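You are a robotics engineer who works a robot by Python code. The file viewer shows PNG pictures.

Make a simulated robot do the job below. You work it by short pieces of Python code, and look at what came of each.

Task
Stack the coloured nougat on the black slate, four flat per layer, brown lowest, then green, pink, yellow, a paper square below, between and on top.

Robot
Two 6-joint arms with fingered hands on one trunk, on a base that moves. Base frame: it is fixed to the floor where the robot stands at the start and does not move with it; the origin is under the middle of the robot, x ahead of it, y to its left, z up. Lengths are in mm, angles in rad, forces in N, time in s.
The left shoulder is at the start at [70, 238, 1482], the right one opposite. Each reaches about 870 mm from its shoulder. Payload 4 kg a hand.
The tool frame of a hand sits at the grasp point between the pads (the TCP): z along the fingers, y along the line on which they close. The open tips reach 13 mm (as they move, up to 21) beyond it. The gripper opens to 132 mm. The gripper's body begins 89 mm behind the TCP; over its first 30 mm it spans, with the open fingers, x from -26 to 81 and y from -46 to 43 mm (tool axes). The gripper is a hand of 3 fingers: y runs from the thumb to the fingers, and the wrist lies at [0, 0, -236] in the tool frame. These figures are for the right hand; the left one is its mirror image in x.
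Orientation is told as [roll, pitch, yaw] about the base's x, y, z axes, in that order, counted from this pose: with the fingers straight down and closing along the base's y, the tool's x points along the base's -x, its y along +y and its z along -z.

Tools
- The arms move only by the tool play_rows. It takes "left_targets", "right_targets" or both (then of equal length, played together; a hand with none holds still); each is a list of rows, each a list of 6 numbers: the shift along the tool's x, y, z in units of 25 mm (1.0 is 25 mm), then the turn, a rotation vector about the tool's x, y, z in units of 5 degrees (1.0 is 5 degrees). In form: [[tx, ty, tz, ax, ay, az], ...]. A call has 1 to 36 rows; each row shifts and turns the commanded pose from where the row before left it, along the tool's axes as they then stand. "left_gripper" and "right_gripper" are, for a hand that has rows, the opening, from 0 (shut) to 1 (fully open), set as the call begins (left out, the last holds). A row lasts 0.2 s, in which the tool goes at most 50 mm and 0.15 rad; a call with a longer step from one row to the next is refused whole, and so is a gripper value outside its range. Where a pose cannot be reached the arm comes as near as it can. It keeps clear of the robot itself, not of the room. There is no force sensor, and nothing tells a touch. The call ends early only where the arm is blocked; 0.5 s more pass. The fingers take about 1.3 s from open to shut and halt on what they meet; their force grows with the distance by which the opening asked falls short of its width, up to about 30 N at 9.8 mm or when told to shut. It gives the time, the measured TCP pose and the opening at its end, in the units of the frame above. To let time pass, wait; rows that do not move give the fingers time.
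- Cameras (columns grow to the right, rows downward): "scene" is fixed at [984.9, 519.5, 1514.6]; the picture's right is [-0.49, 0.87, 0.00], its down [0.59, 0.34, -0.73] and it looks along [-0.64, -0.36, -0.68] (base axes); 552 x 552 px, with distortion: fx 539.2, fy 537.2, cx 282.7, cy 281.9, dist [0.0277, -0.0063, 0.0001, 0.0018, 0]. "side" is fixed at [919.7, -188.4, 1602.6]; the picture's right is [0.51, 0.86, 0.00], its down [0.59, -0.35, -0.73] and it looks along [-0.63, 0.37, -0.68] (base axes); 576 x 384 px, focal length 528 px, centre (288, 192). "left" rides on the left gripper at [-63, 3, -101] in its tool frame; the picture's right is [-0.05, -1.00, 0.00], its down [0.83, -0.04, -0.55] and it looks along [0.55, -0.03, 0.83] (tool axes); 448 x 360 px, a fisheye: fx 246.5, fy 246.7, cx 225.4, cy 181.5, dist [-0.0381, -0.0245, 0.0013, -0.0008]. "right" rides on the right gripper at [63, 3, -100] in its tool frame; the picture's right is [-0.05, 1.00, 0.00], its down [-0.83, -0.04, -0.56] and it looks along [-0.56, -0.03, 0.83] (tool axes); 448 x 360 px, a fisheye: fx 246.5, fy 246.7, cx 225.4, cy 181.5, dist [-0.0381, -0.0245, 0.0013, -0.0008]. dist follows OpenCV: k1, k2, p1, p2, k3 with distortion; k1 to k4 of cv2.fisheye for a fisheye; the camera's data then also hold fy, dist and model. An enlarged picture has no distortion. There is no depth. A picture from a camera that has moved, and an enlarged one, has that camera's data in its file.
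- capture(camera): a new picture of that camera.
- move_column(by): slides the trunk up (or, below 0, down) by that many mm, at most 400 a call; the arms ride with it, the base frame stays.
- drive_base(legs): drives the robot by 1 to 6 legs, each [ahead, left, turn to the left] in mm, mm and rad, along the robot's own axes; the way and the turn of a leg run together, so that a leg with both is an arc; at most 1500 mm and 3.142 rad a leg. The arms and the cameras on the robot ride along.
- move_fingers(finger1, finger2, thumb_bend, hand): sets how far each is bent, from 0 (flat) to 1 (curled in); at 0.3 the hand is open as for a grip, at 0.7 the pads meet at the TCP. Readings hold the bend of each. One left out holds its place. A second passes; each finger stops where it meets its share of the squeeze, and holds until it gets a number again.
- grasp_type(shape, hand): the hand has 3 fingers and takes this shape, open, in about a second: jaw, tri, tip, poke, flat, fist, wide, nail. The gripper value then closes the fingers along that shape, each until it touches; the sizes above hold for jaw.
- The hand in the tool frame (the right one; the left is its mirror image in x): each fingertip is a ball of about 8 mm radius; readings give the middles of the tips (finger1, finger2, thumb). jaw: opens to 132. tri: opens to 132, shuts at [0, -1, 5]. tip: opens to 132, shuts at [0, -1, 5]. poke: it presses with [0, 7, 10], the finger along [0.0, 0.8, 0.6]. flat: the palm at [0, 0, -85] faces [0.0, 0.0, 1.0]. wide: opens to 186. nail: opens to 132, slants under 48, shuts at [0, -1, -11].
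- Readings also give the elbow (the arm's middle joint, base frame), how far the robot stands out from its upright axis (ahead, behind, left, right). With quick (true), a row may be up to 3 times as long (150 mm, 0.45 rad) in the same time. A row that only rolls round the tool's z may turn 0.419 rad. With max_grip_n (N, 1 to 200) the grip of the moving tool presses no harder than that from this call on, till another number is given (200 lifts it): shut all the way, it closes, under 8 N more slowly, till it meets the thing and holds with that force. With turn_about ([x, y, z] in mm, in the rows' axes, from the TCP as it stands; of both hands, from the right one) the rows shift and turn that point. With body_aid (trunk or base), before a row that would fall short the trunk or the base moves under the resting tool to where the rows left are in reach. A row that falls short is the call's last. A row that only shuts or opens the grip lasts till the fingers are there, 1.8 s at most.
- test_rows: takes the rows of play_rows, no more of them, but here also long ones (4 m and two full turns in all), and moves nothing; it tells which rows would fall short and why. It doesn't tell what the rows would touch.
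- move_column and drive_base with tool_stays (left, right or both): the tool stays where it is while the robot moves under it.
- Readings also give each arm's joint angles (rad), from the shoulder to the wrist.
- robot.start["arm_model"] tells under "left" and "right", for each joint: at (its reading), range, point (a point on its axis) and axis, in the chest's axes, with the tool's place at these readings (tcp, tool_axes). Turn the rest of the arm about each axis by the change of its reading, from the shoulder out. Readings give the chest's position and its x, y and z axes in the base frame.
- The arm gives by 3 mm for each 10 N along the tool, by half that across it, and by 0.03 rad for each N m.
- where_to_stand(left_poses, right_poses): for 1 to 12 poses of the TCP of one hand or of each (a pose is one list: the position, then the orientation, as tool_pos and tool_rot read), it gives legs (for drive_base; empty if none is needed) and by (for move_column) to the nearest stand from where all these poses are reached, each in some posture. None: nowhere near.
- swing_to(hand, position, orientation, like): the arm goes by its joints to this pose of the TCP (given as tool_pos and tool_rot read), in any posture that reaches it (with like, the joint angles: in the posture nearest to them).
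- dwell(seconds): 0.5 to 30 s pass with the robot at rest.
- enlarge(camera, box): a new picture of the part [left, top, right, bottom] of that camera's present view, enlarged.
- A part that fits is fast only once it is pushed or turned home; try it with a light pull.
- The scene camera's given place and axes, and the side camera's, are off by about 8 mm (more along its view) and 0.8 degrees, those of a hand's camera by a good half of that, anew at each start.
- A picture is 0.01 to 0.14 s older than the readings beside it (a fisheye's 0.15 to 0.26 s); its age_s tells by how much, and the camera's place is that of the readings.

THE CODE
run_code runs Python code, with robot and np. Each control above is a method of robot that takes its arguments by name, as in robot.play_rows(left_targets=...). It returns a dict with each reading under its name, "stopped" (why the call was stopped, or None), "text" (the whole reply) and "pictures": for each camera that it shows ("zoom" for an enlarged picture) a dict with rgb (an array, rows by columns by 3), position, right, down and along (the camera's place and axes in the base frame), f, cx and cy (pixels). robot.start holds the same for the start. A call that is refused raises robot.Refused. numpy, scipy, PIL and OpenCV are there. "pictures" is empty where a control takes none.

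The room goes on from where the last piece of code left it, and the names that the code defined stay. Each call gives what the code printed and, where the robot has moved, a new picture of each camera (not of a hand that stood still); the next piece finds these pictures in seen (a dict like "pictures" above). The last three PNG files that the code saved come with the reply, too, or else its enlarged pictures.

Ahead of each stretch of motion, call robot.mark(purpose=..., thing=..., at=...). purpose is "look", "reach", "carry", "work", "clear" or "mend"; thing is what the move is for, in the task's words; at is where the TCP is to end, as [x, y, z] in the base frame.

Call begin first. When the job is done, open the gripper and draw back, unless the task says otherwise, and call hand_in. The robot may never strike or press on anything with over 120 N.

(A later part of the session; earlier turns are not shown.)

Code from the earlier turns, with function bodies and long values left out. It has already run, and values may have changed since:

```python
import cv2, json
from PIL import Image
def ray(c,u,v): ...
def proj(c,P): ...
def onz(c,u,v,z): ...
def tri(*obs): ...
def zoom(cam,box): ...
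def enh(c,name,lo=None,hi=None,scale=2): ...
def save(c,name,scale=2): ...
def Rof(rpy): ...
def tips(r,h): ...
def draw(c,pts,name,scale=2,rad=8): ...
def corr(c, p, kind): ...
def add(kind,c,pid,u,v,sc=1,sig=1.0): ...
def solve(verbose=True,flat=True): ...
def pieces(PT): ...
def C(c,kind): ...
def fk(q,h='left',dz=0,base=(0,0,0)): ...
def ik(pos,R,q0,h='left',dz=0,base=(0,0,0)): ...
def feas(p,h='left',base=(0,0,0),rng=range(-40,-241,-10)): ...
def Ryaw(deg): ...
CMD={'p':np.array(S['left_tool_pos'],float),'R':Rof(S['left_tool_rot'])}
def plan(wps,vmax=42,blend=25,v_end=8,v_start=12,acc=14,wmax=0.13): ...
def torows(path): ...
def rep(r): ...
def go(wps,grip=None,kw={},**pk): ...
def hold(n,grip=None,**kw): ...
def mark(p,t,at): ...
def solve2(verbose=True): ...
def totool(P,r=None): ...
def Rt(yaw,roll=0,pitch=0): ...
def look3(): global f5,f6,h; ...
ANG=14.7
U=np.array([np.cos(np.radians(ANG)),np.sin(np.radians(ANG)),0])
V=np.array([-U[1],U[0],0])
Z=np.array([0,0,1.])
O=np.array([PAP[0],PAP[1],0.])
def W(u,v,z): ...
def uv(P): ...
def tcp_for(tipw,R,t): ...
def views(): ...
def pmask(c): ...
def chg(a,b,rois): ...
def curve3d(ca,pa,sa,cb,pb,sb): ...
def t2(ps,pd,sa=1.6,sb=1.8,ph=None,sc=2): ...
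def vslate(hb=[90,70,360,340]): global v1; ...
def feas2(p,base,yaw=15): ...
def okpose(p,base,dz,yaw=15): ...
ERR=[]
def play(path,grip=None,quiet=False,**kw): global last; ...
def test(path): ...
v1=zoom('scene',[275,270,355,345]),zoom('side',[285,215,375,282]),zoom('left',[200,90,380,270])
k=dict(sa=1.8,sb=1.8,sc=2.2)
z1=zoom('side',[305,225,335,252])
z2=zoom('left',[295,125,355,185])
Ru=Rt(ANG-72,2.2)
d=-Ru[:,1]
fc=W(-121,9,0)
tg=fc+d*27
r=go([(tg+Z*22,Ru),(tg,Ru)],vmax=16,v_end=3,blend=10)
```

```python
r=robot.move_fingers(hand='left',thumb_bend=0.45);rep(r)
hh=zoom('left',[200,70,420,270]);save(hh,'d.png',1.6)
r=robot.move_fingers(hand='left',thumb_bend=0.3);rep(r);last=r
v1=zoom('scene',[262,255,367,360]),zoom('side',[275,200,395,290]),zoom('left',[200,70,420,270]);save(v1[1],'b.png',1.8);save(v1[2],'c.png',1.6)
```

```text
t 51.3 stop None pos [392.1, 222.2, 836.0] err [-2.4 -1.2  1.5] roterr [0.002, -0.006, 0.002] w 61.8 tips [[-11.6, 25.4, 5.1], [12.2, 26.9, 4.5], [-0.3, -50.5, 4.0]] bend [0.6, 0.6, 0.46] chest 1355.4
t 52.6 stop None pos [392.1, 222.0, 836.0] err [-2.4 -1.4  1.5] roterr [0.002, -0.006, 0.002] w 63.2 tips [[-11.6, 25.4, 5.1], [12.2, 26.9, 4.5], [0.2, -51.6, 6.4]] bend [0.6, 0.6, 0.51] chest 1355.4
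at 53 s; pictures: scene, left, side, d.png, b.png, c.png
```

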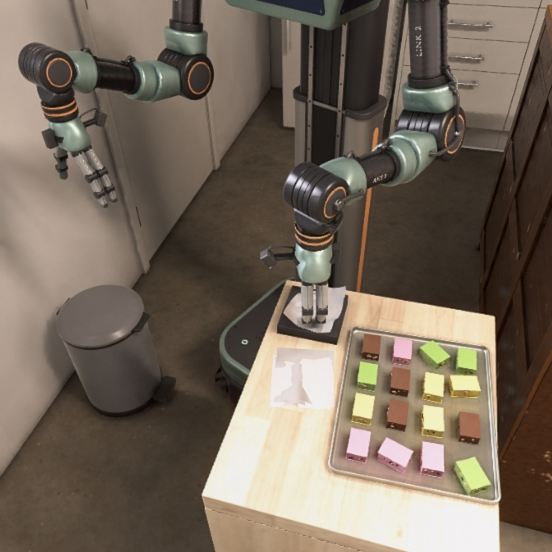

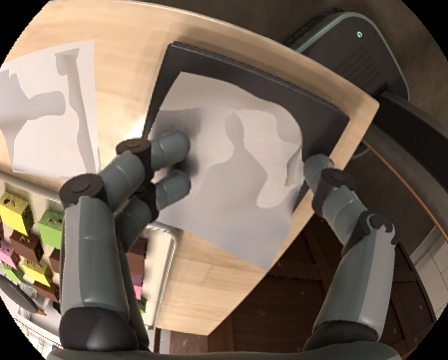

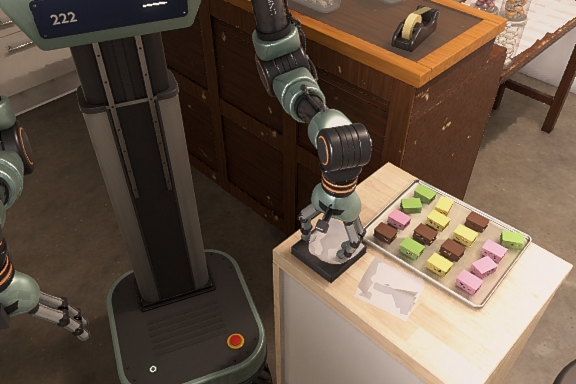

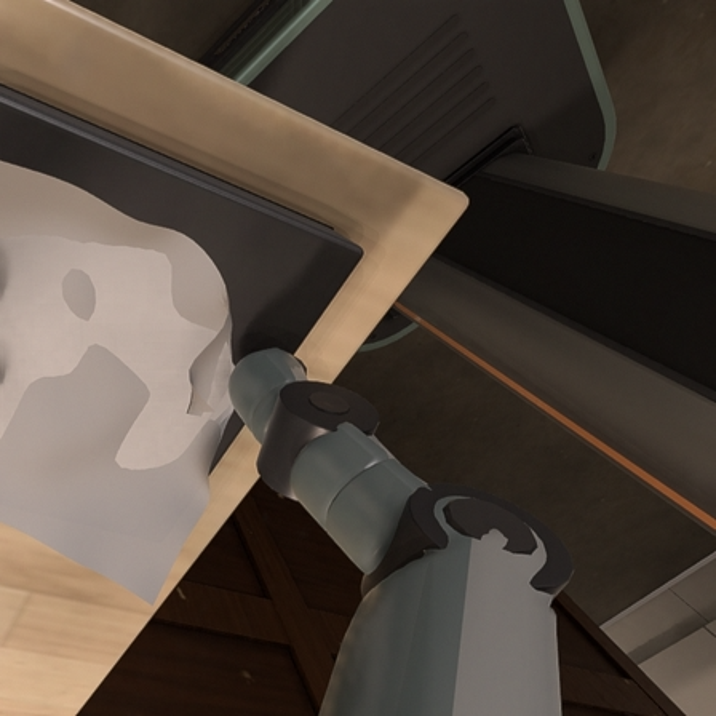

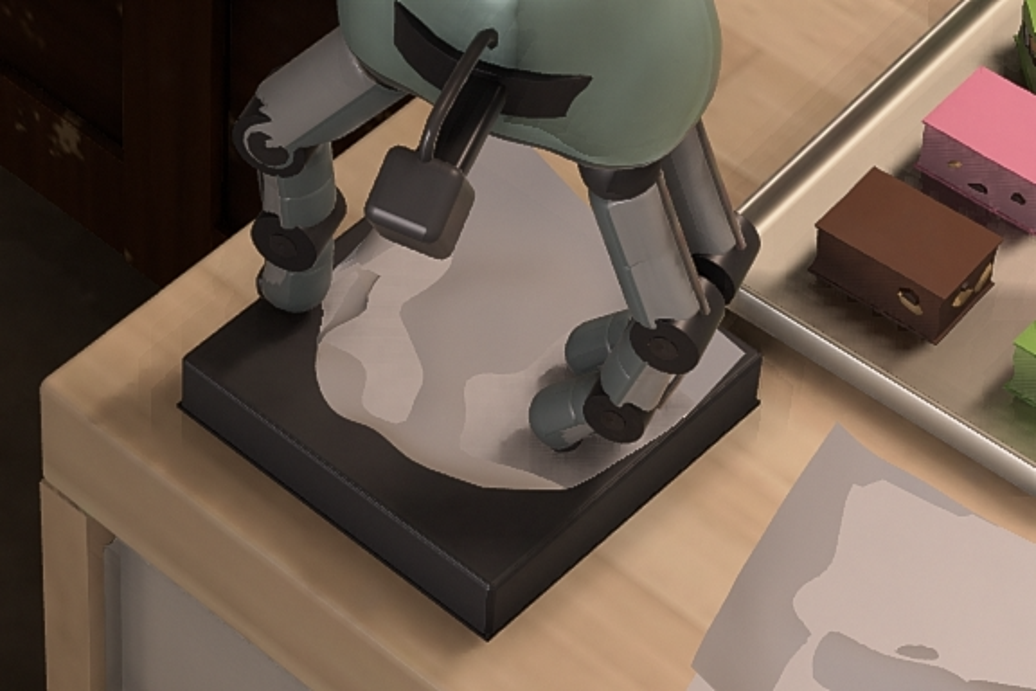

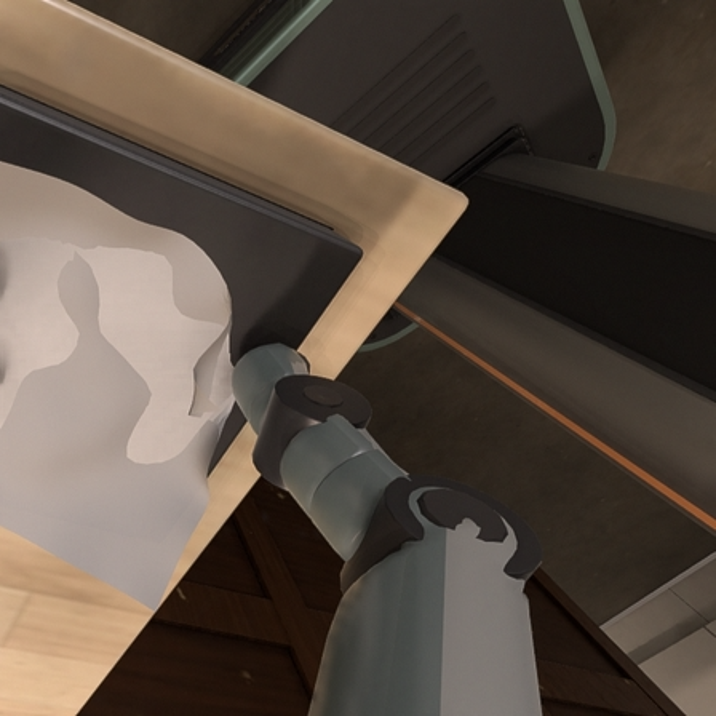

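```python
r=robot.move_fingers(hand='left',thumb_bend=0.48);rep(r)
mark('mend','paper square',CMD['p']+Z*35)
r=go([(CMD['p']+Z*35,Rt(ANG-72))],vmax=14,v_start=5,v_end=5)
v1=zoom('scene',[275,270,355,345]),zoom('side',[285,215,375,282]),zoom('left',[160,70,350,260]);enh(v1[0],'a.png',40,215,1.8);enh(v1[1],'b.png',40,215,1.8);enh(v1[2],'c.png',70,230,2.2)
```

```text
t 53.6 stop None pos [392.1, 221.9, 836.0] err [-2.4 -1.5  1.5] roterr [0.002, -0.006, 0.002] w 56.7 tips [[-11.6, 25.4, 5.1], [12.2, 26.9, 4.5], [-0.6, -44.8, 3.6]] bend [0.6, 0.6, 0.48] chest 1355.4
t 54.6 stop None pos [395.1, 224.6, 870.5] err [0.6 1.2 1. ] roterr [-0.003, -0.006, 0.003] w 57.5 tips [[-12.3, 26.4, 4.8], [12.2, 26.9, 4.5], [-0.6, -44.8, 3.6]] bend [0.59, 0.59, 0.48] chest 1355.1
at 55 s; pictures: scene, left, side, a.png, b.png, c.png
```

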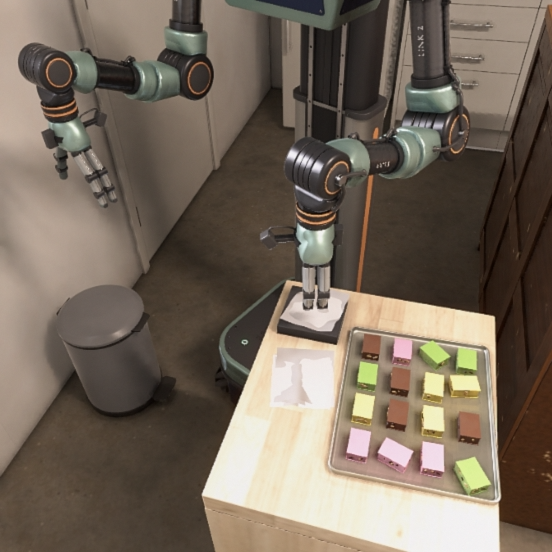

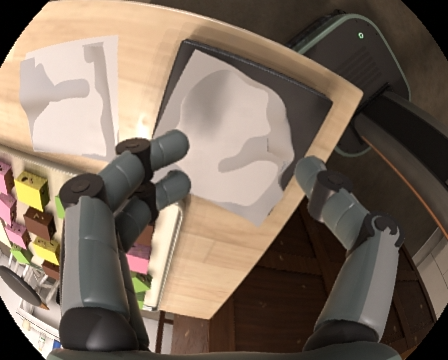

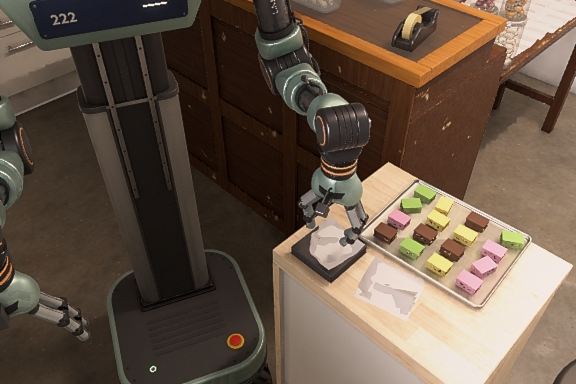

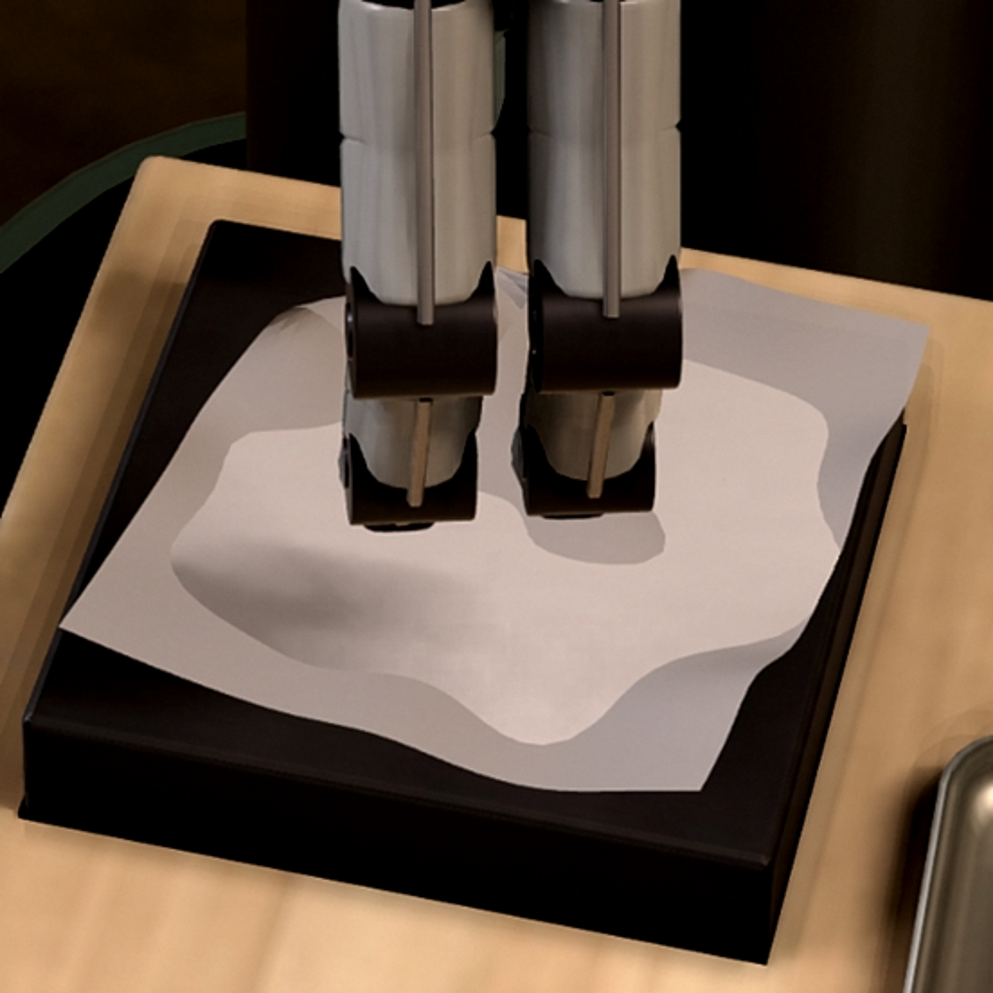

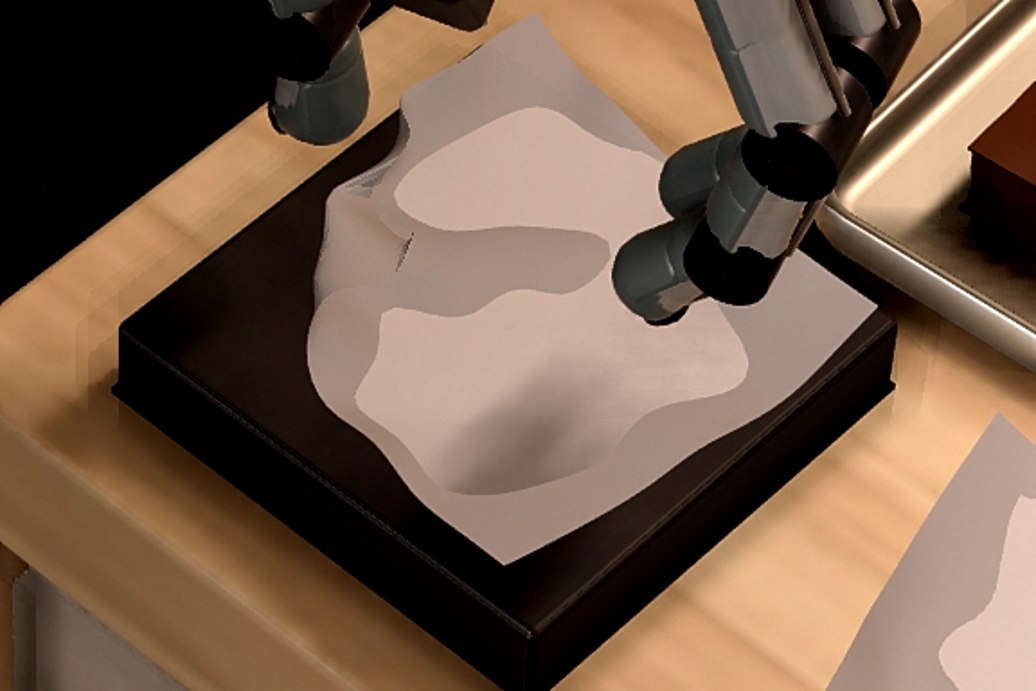

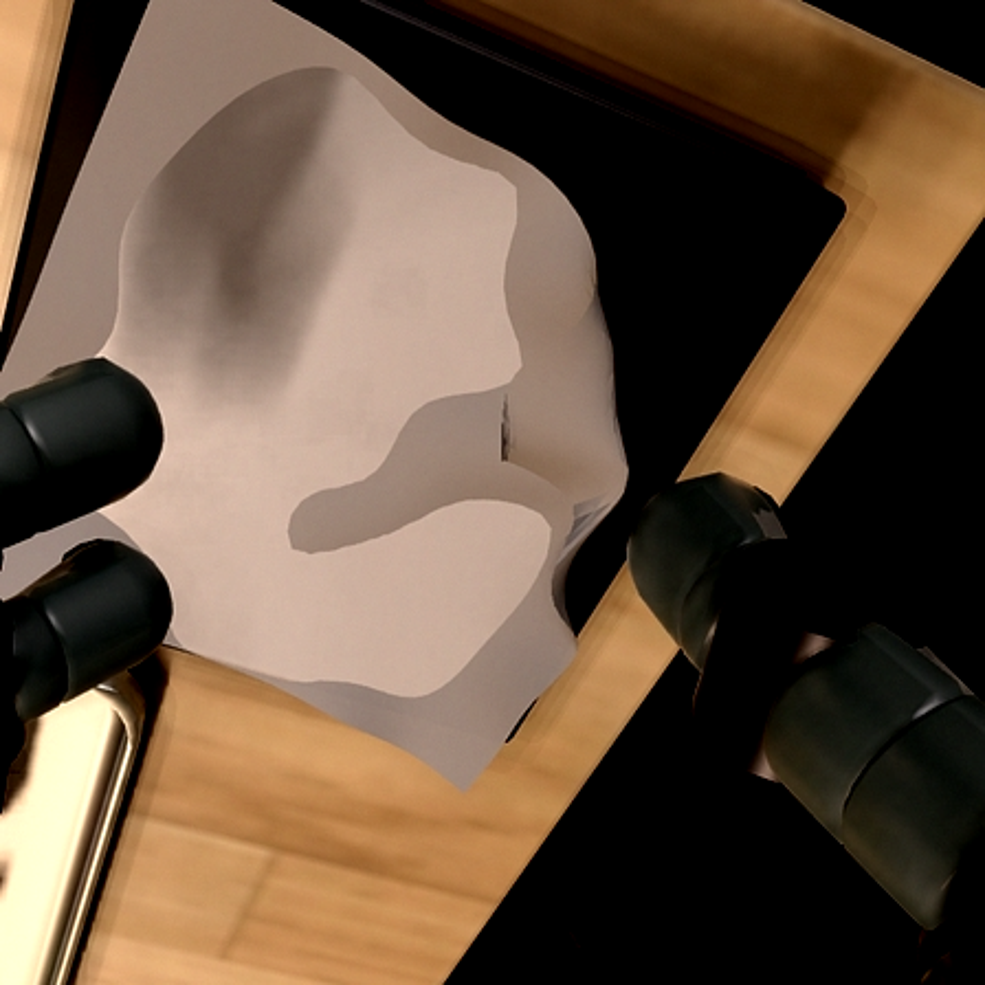

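```python
def ortho(c,z,u0,u1,v0,v1,s=6):
    us=np.arange(u1,u0,-1/s);vs=np.arange(v1,v0,-1/s)   # up = far, left = +v
    UU,VV=np.meshgrid(us,vs,indexing='ij')
    P=O+UU[...,None]*U+VV[...,None]*V+z*Z
    q=proj(c,P.reshape(-1,3)).reshape(*UU.shape,2).astype(np.float32)
    im=cv2.remap(c['rgb'],q[...,0],q[...,1],cv2.INTER_CUBIC)
    f=lambda u,v:(int(round((v1-v)*s)),int(round((u1-u)*s)))
    for u in range(int(np.ceil(u0/20)*20),int(u1),20): cv2.putText(im,str(u),(0,f(u,0)[1]+4),0,.4,(0,0,255),1);cv2.line(im,(38,f(u,0)[1]),(48,f(u,0)[1]),(0,0,255),1)
    for v in range(int(np.ceil(v0/20)*20),int(v1),20): cv2.putText(im,str(v),(f(0,v)[0]-10,12),0,.4,(0,0,255),1);cv2.line(im,(f(0,v)[0],15),(f(0,v)[0],25),(0,0,255),1)
    for u in range(int(np.ceil(u0/20)*20),int(u1),20):
        for v in range(int(np.ceil(v0/20)*20),int(v1),20): cv2.circle(im,f(u,v),1,(0,0,255),-1)
    return im,f
hh=zoom('left',[135,25,355,245])
im,f=ortho(C(hh,'left'),825,-220,-90,-65,70,6);Image.fromarray(im).save('a.png')
print(proj(C(seen['left'],'left'),[W(-53,-35,823),W(-113,-47,829)]))
z1=zoom('left',[100,25,130,55]);enh(z1,'b.png',None,None,1.5)
z2=zoom('left',[178,37,208,67]);enh(z2,'c.png',None,None,1.5)
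```

```text
[[106.9  45.5]
 [200.   49.2]]
at 55 s; pictures: a.png, b.png, c.png
```

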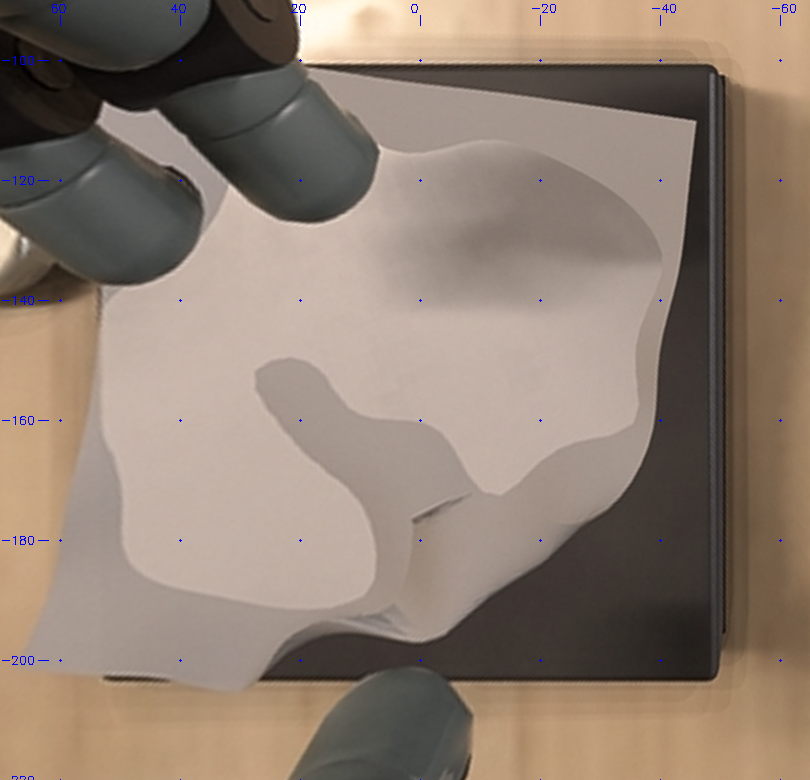

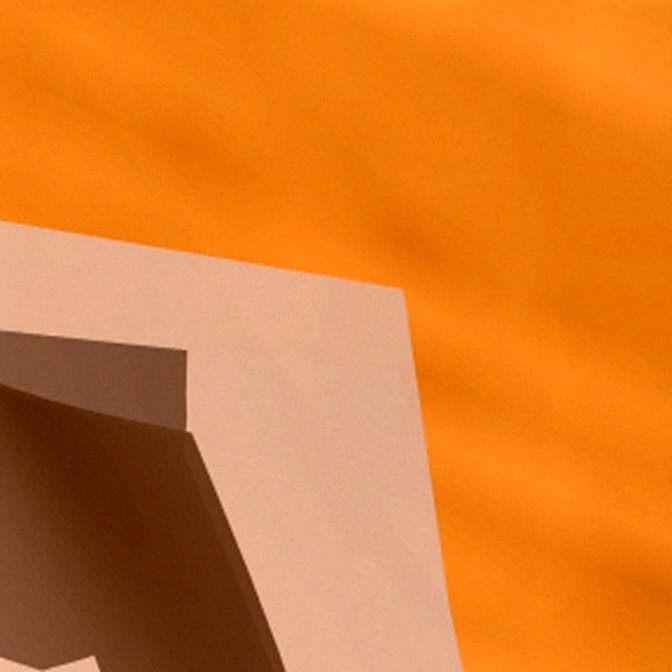

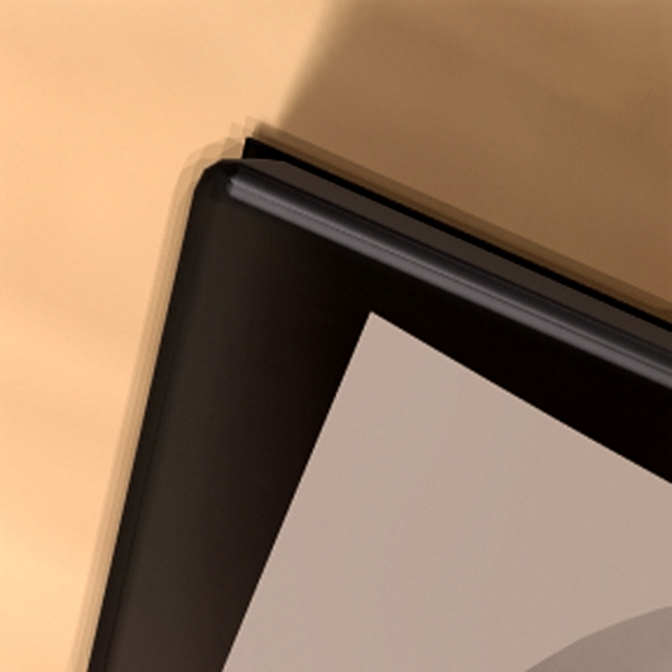

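```python
print(np.round(np.array(ERR),1))
Ru=Rt(ANG-53,-0.6);d=-Ru[:,1]
th=W(-178,-7,831.4)
tg=th-Ru@np.array([0,-26,4.0])
print(uv(tg),uv(tg+Ru@np.array([0,26,5.0])))
mark('mend','paper square',tg)
r=go([(tg+Z*20,Ru),(tg,Ru)],grip=36,kw=dict(max_grip_n=200),vmax=16,v_end=3,blend=10)
print(uv(tips(r,'left')))
vslate([140,70,360,280])
```

```text
[[-0.3 -0.8  0.7 -0.8 -2.1  1.8]
 [-0.4  0.9  1.1  1.1  2.   2.9]
 [-1.8 -0.3 -1.7  1.2 -2.9 -0.2]
 [-0.6 -0.4  2.1  1.9  0.8  0.7]
 [-1.3 -1.1 -0.8  3.5  2.  -2.3]
 [-2.5 -1.1  1.6  1.6 -0.6  1.1]
 [ 0.6  1.2  1.  -3.4 -5.8  3.1]]
[-157.3    8.6  835.7] [-136.5   24.3  830.9]
t 56.1 stop None pos [382.5, 229.1, 836.0] err [0.3 0.7 0.3] roterr [-0.001, 0.003, 0.0] w 36.1 tips [[-12.1, 25.2, 5.1], [11.8, 25.1, 4.8], [0.3, -27.5, 3.8]] bend [0.6, 0.6, 0.59] chest 1355.1
[[-129.4   14.7  831.1]
 [-143.8   33.8  831.4]
 [-178.9   -7.1  832. ]]
at 56 s; pictures: scene, left, side, a.png, b.png, c.png
```

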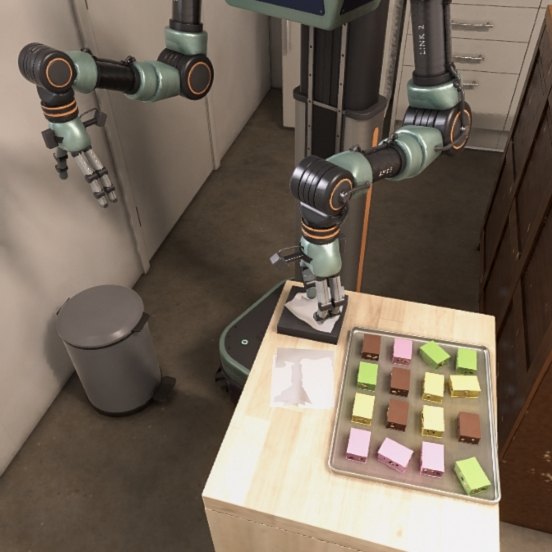

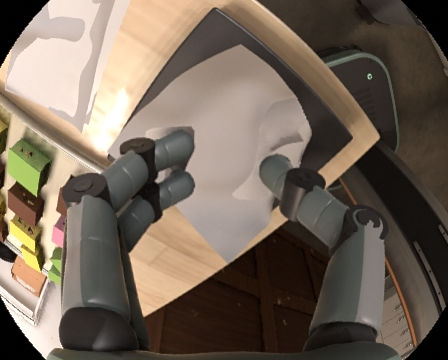

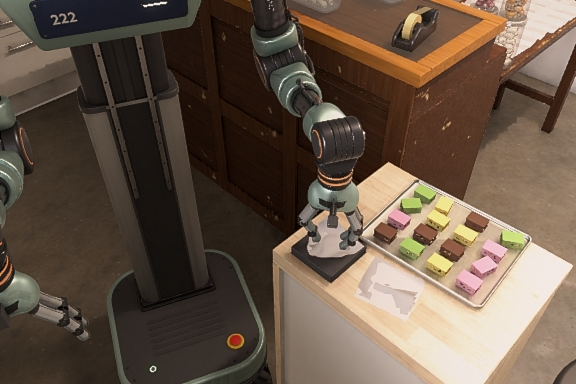

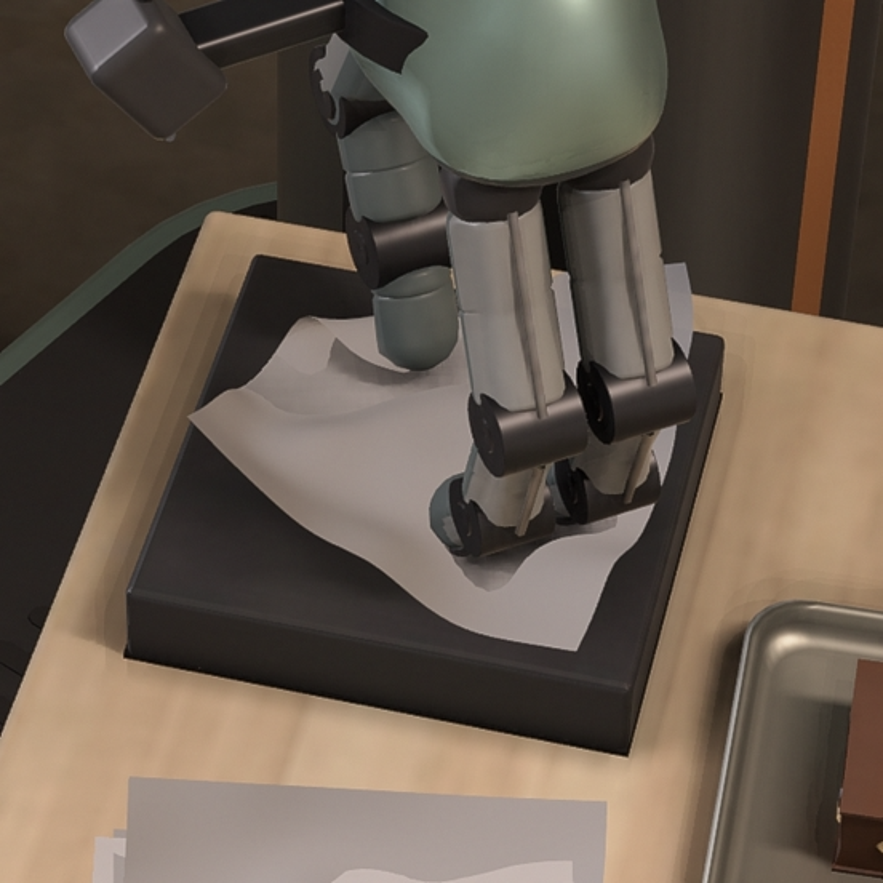

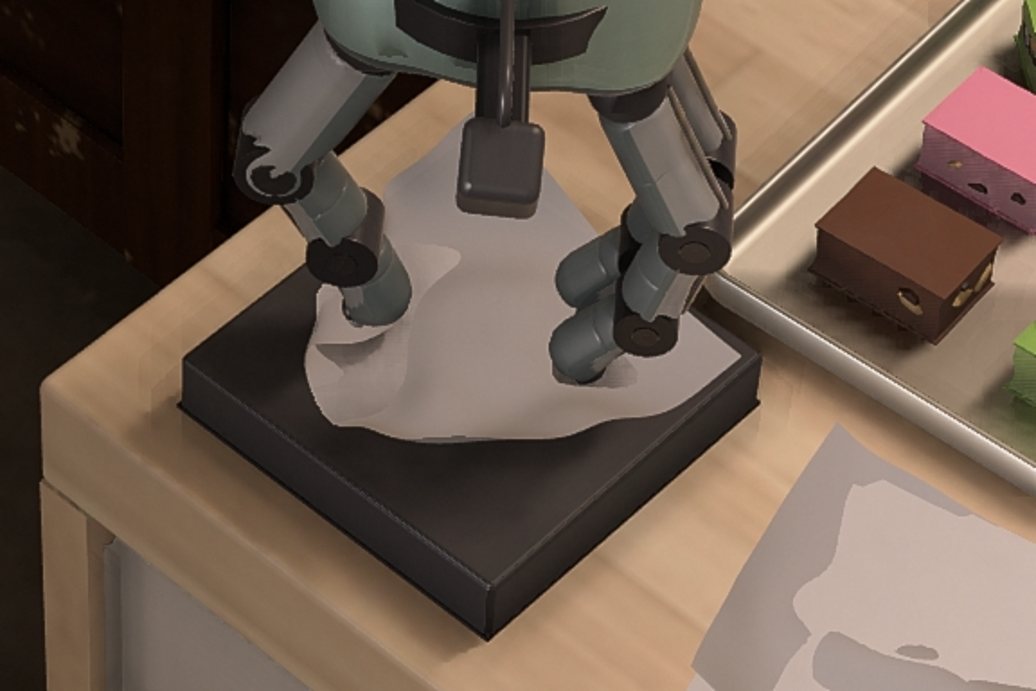

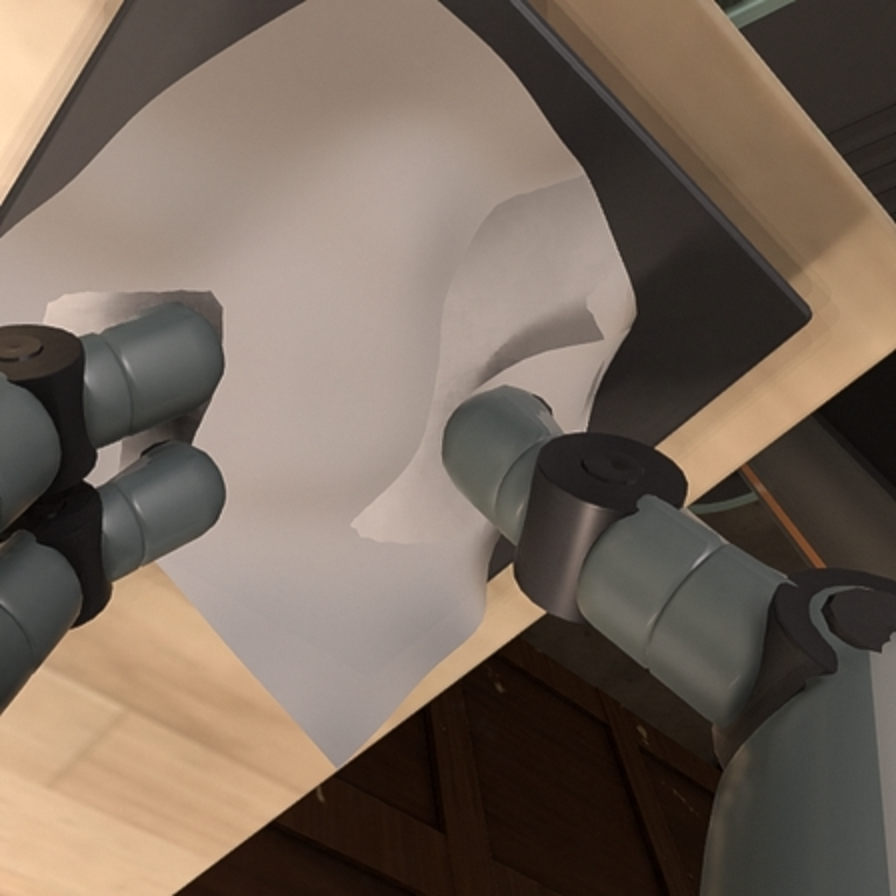

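```python
r=play([(CMD['p']-Z*1.6,Ru)])
r=play([(CMD['p']+d*k,Ru) for k in (2,4,6,6)],grip=50,max_grip_n=12)
print(uv(tips(r,'left')))
vslate([140,70,360,280])
```

```text
t 56.6 stop None pos [382.0, 228.7, 835.9] err [-0.2  0.3  1.8] roterr [0.0, 0.001, -0.002] w 35.8 tips [[-12.4, 26.0, 4.5], [12.3, 25.7, 5.3], [0.3, -27.5, 3.8]] bend [0.59, 0.59, 0.59] chest 1355.2
t 57.9 stop None pos [378.1, 223.8, 832.7] err [-0.4  0.1 -1.3] roterr [0.001, 0.002, -0.002] w 40.7 tips [[-11.8, 26.0, 4.3], [12.0, 24.9, 4.3], [-0.1, -28.5, 2.7]] bend [0.59, 0.6, 0.57] chest 1355.1
[[-134.5   11.4  828.6]
 [-149.7   29.8  828.7]
 [-185.1  -12.   829.7]]
at 58 s; pictures: scene, left, side, a.png, b.png, c.png
```

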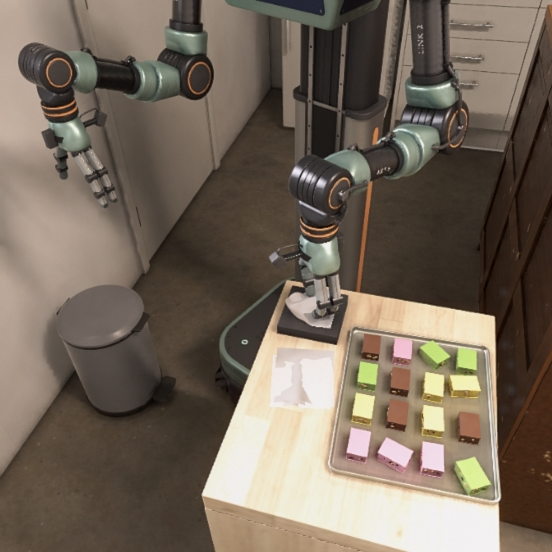

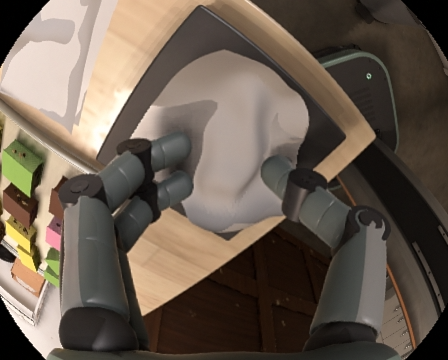

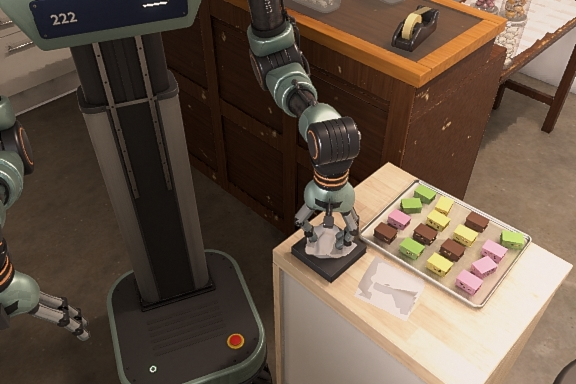

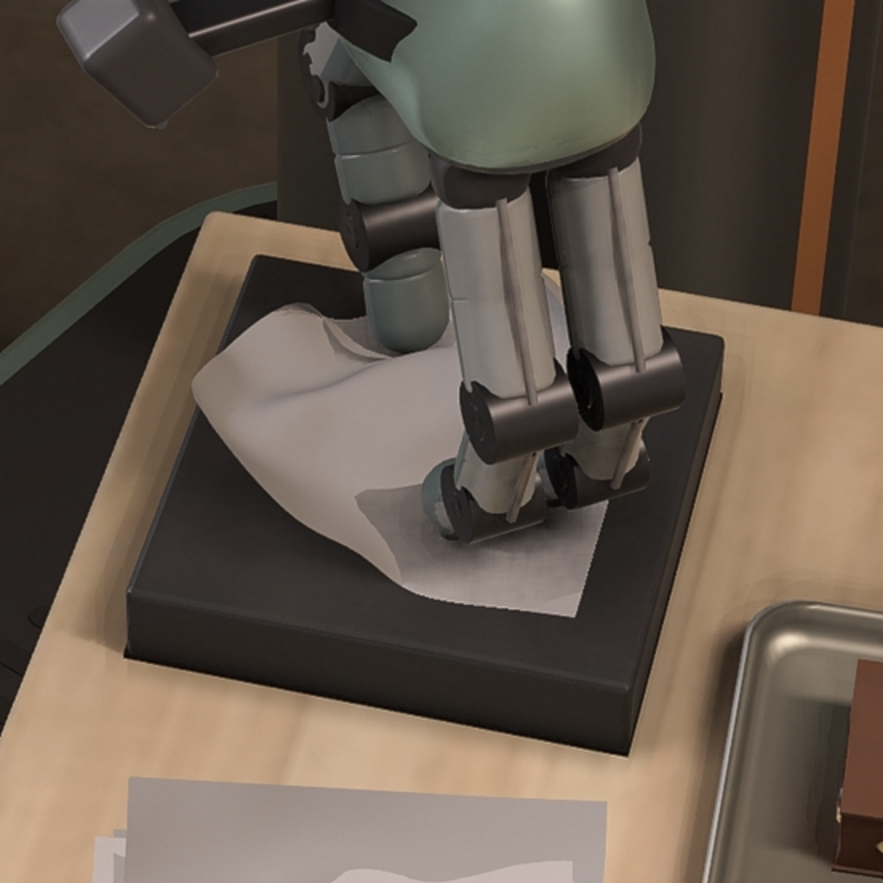

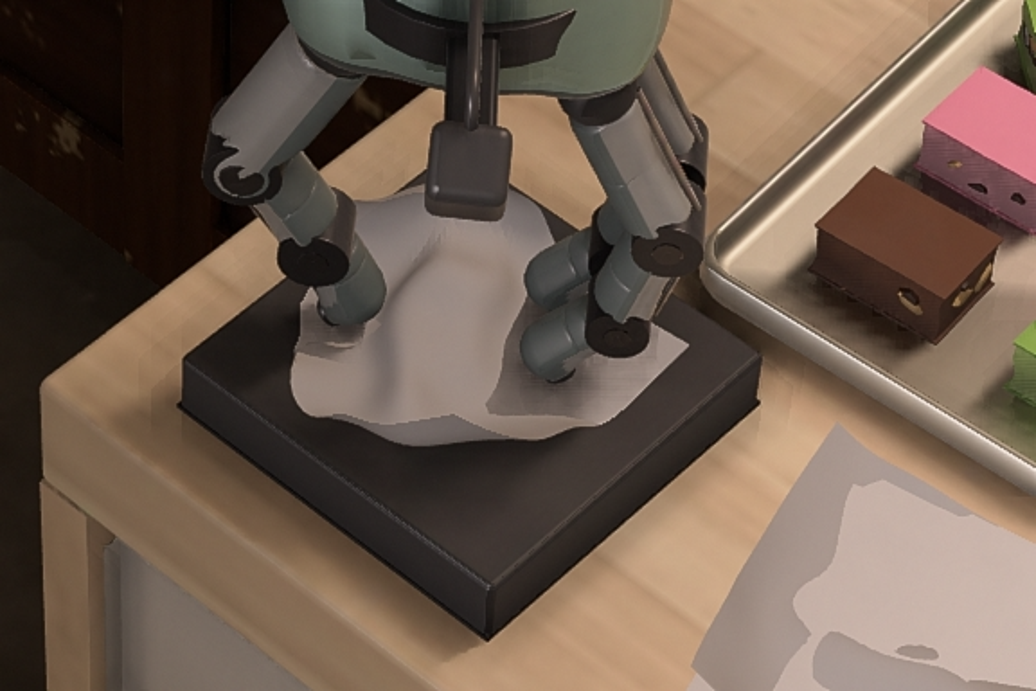

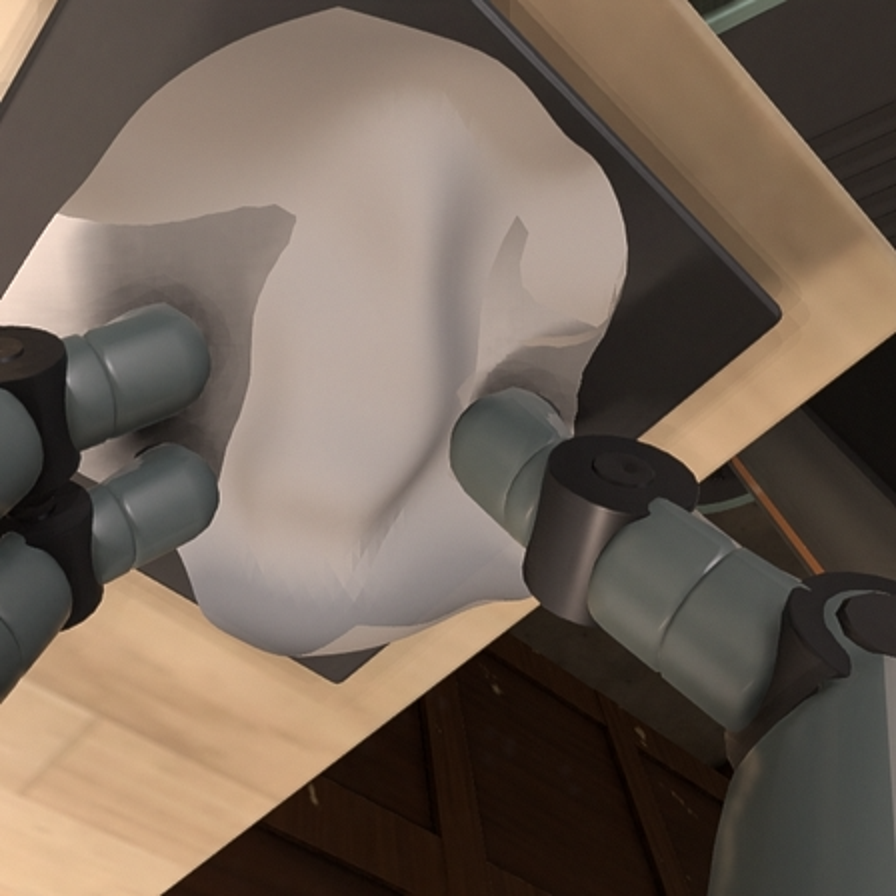

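```python
mark('mend','paper square',CMD['p']+Z*40)
r=go([(CMD['p']+Z*40,Ru)],vmax=16,v_start=8,v_end=5)
v1=zoom('scene',[275,270,355,345]),zoom('side',[285,215,375,282]),zoom('left',[135,45,355,265]);enh(v1[0],'a.png',40,215,1.6);enh(v1[1],'b.png',40,215,1.6);enh(v1[2],'c.png',70,230,2)
```

```text
t 59.6 stop None pos [378.0, 222.2, 876.3] err [-0.5 -1.5  2.3] roterr [0.001, 0.002, -0.002] w 49.6 tips [[-12.3, 33.1, 4.9], [11.4, 33.6, 5.5], [-0.1, -33.6, 3.5]] bend [0.55, 0.55, 0.55] chest 1355.1
at 60 s; pictures: scene, left, side, a.png, b.png, c.png
```

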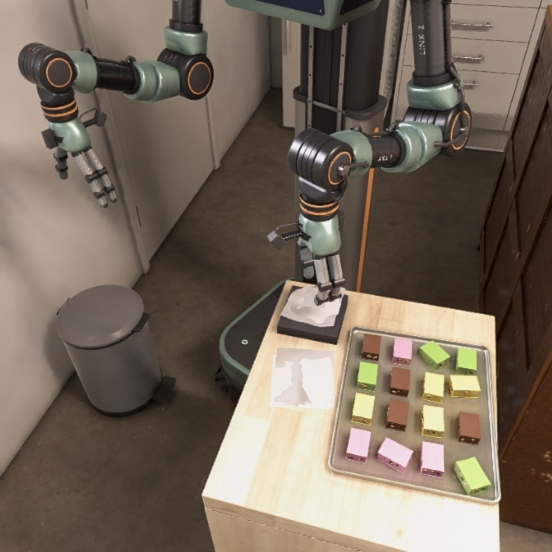

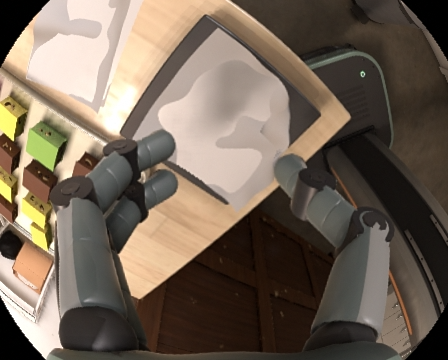

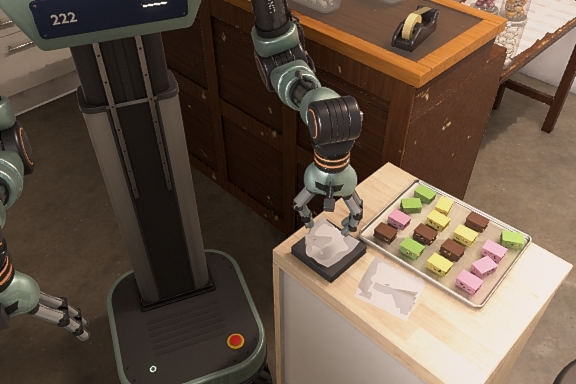

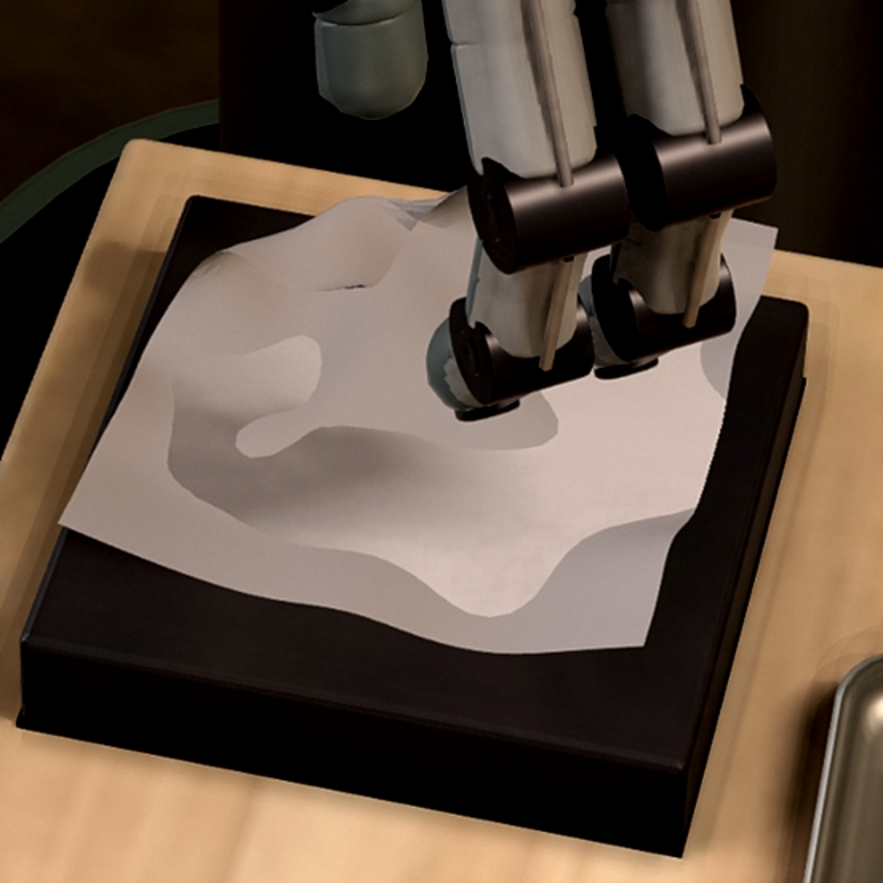

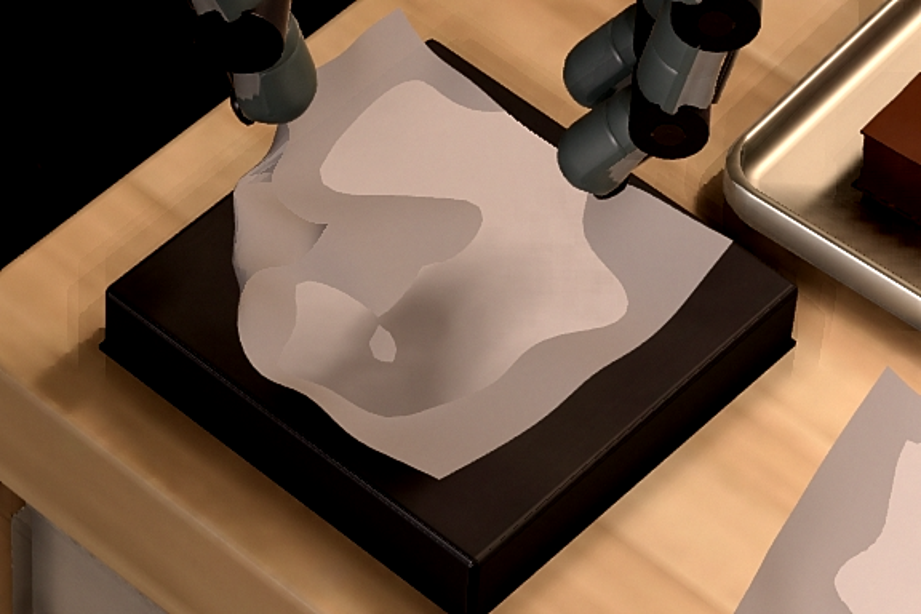

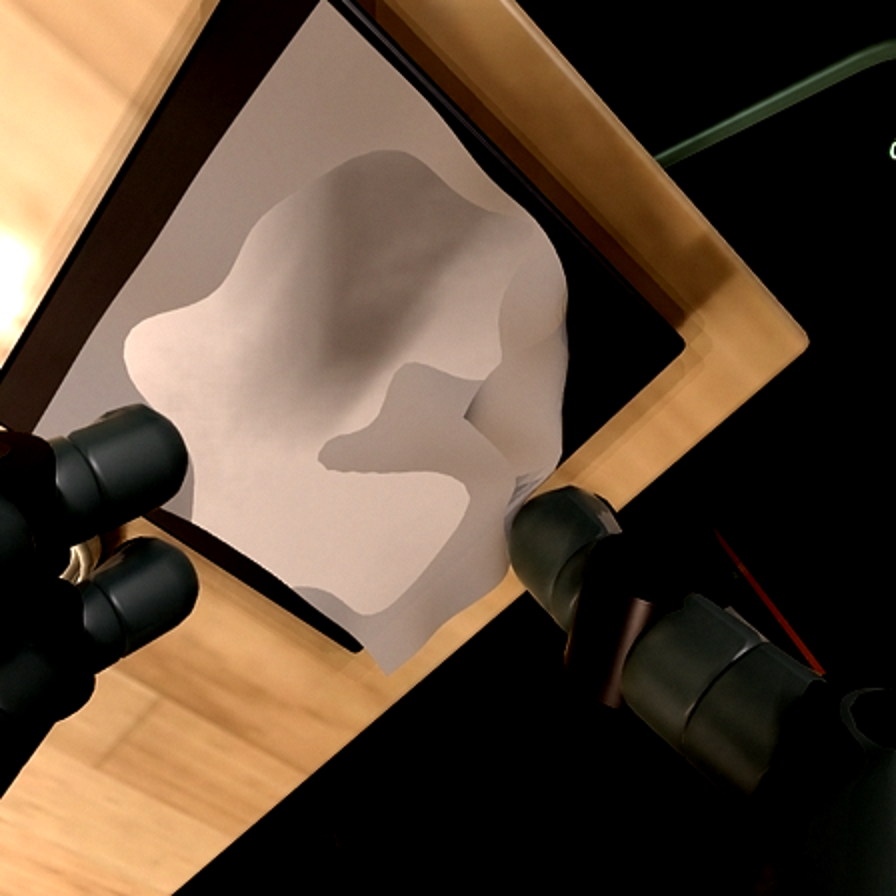

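```python
im,f=ortho(C(v1[2],'left'),826,-225,-95,-65,65,6);Image.fromarray(im).save('a.png')
k=dict(sa=1.6,sb=1.6,sc=2)
t2((366,286),(328,224),ph=(465,416),**k);t2((60,523),(440,479),**k);t2((645,646),(734,241),**k);t2((777,229),(401,9),ph=(388,675),**k)
z2=zoom('left',[235,100,295,180]);enh(z2,'b.png',110,210,2)
z1=zoom('scene',[290,280,325,305]);enh(z1,'c.png',110,200,1.8)
```

```text
[-175.6  -13.8  836.1] [np.float64(0.8), np.float64(0.9), np.float64(1.3)]
[-115.7  -47.2  834.2] [np.float64(0.1), np.float64(0.1)]
[-114.7   44.6  832.6] [np.float64(0.1), np.float64(0.1)]
[-209.5   46.8  831.6] [np.float64(0.7), np.float64(0.6), np.float64(1.2)]
at 60 s; pictures: a.png, b.png, c.png
```

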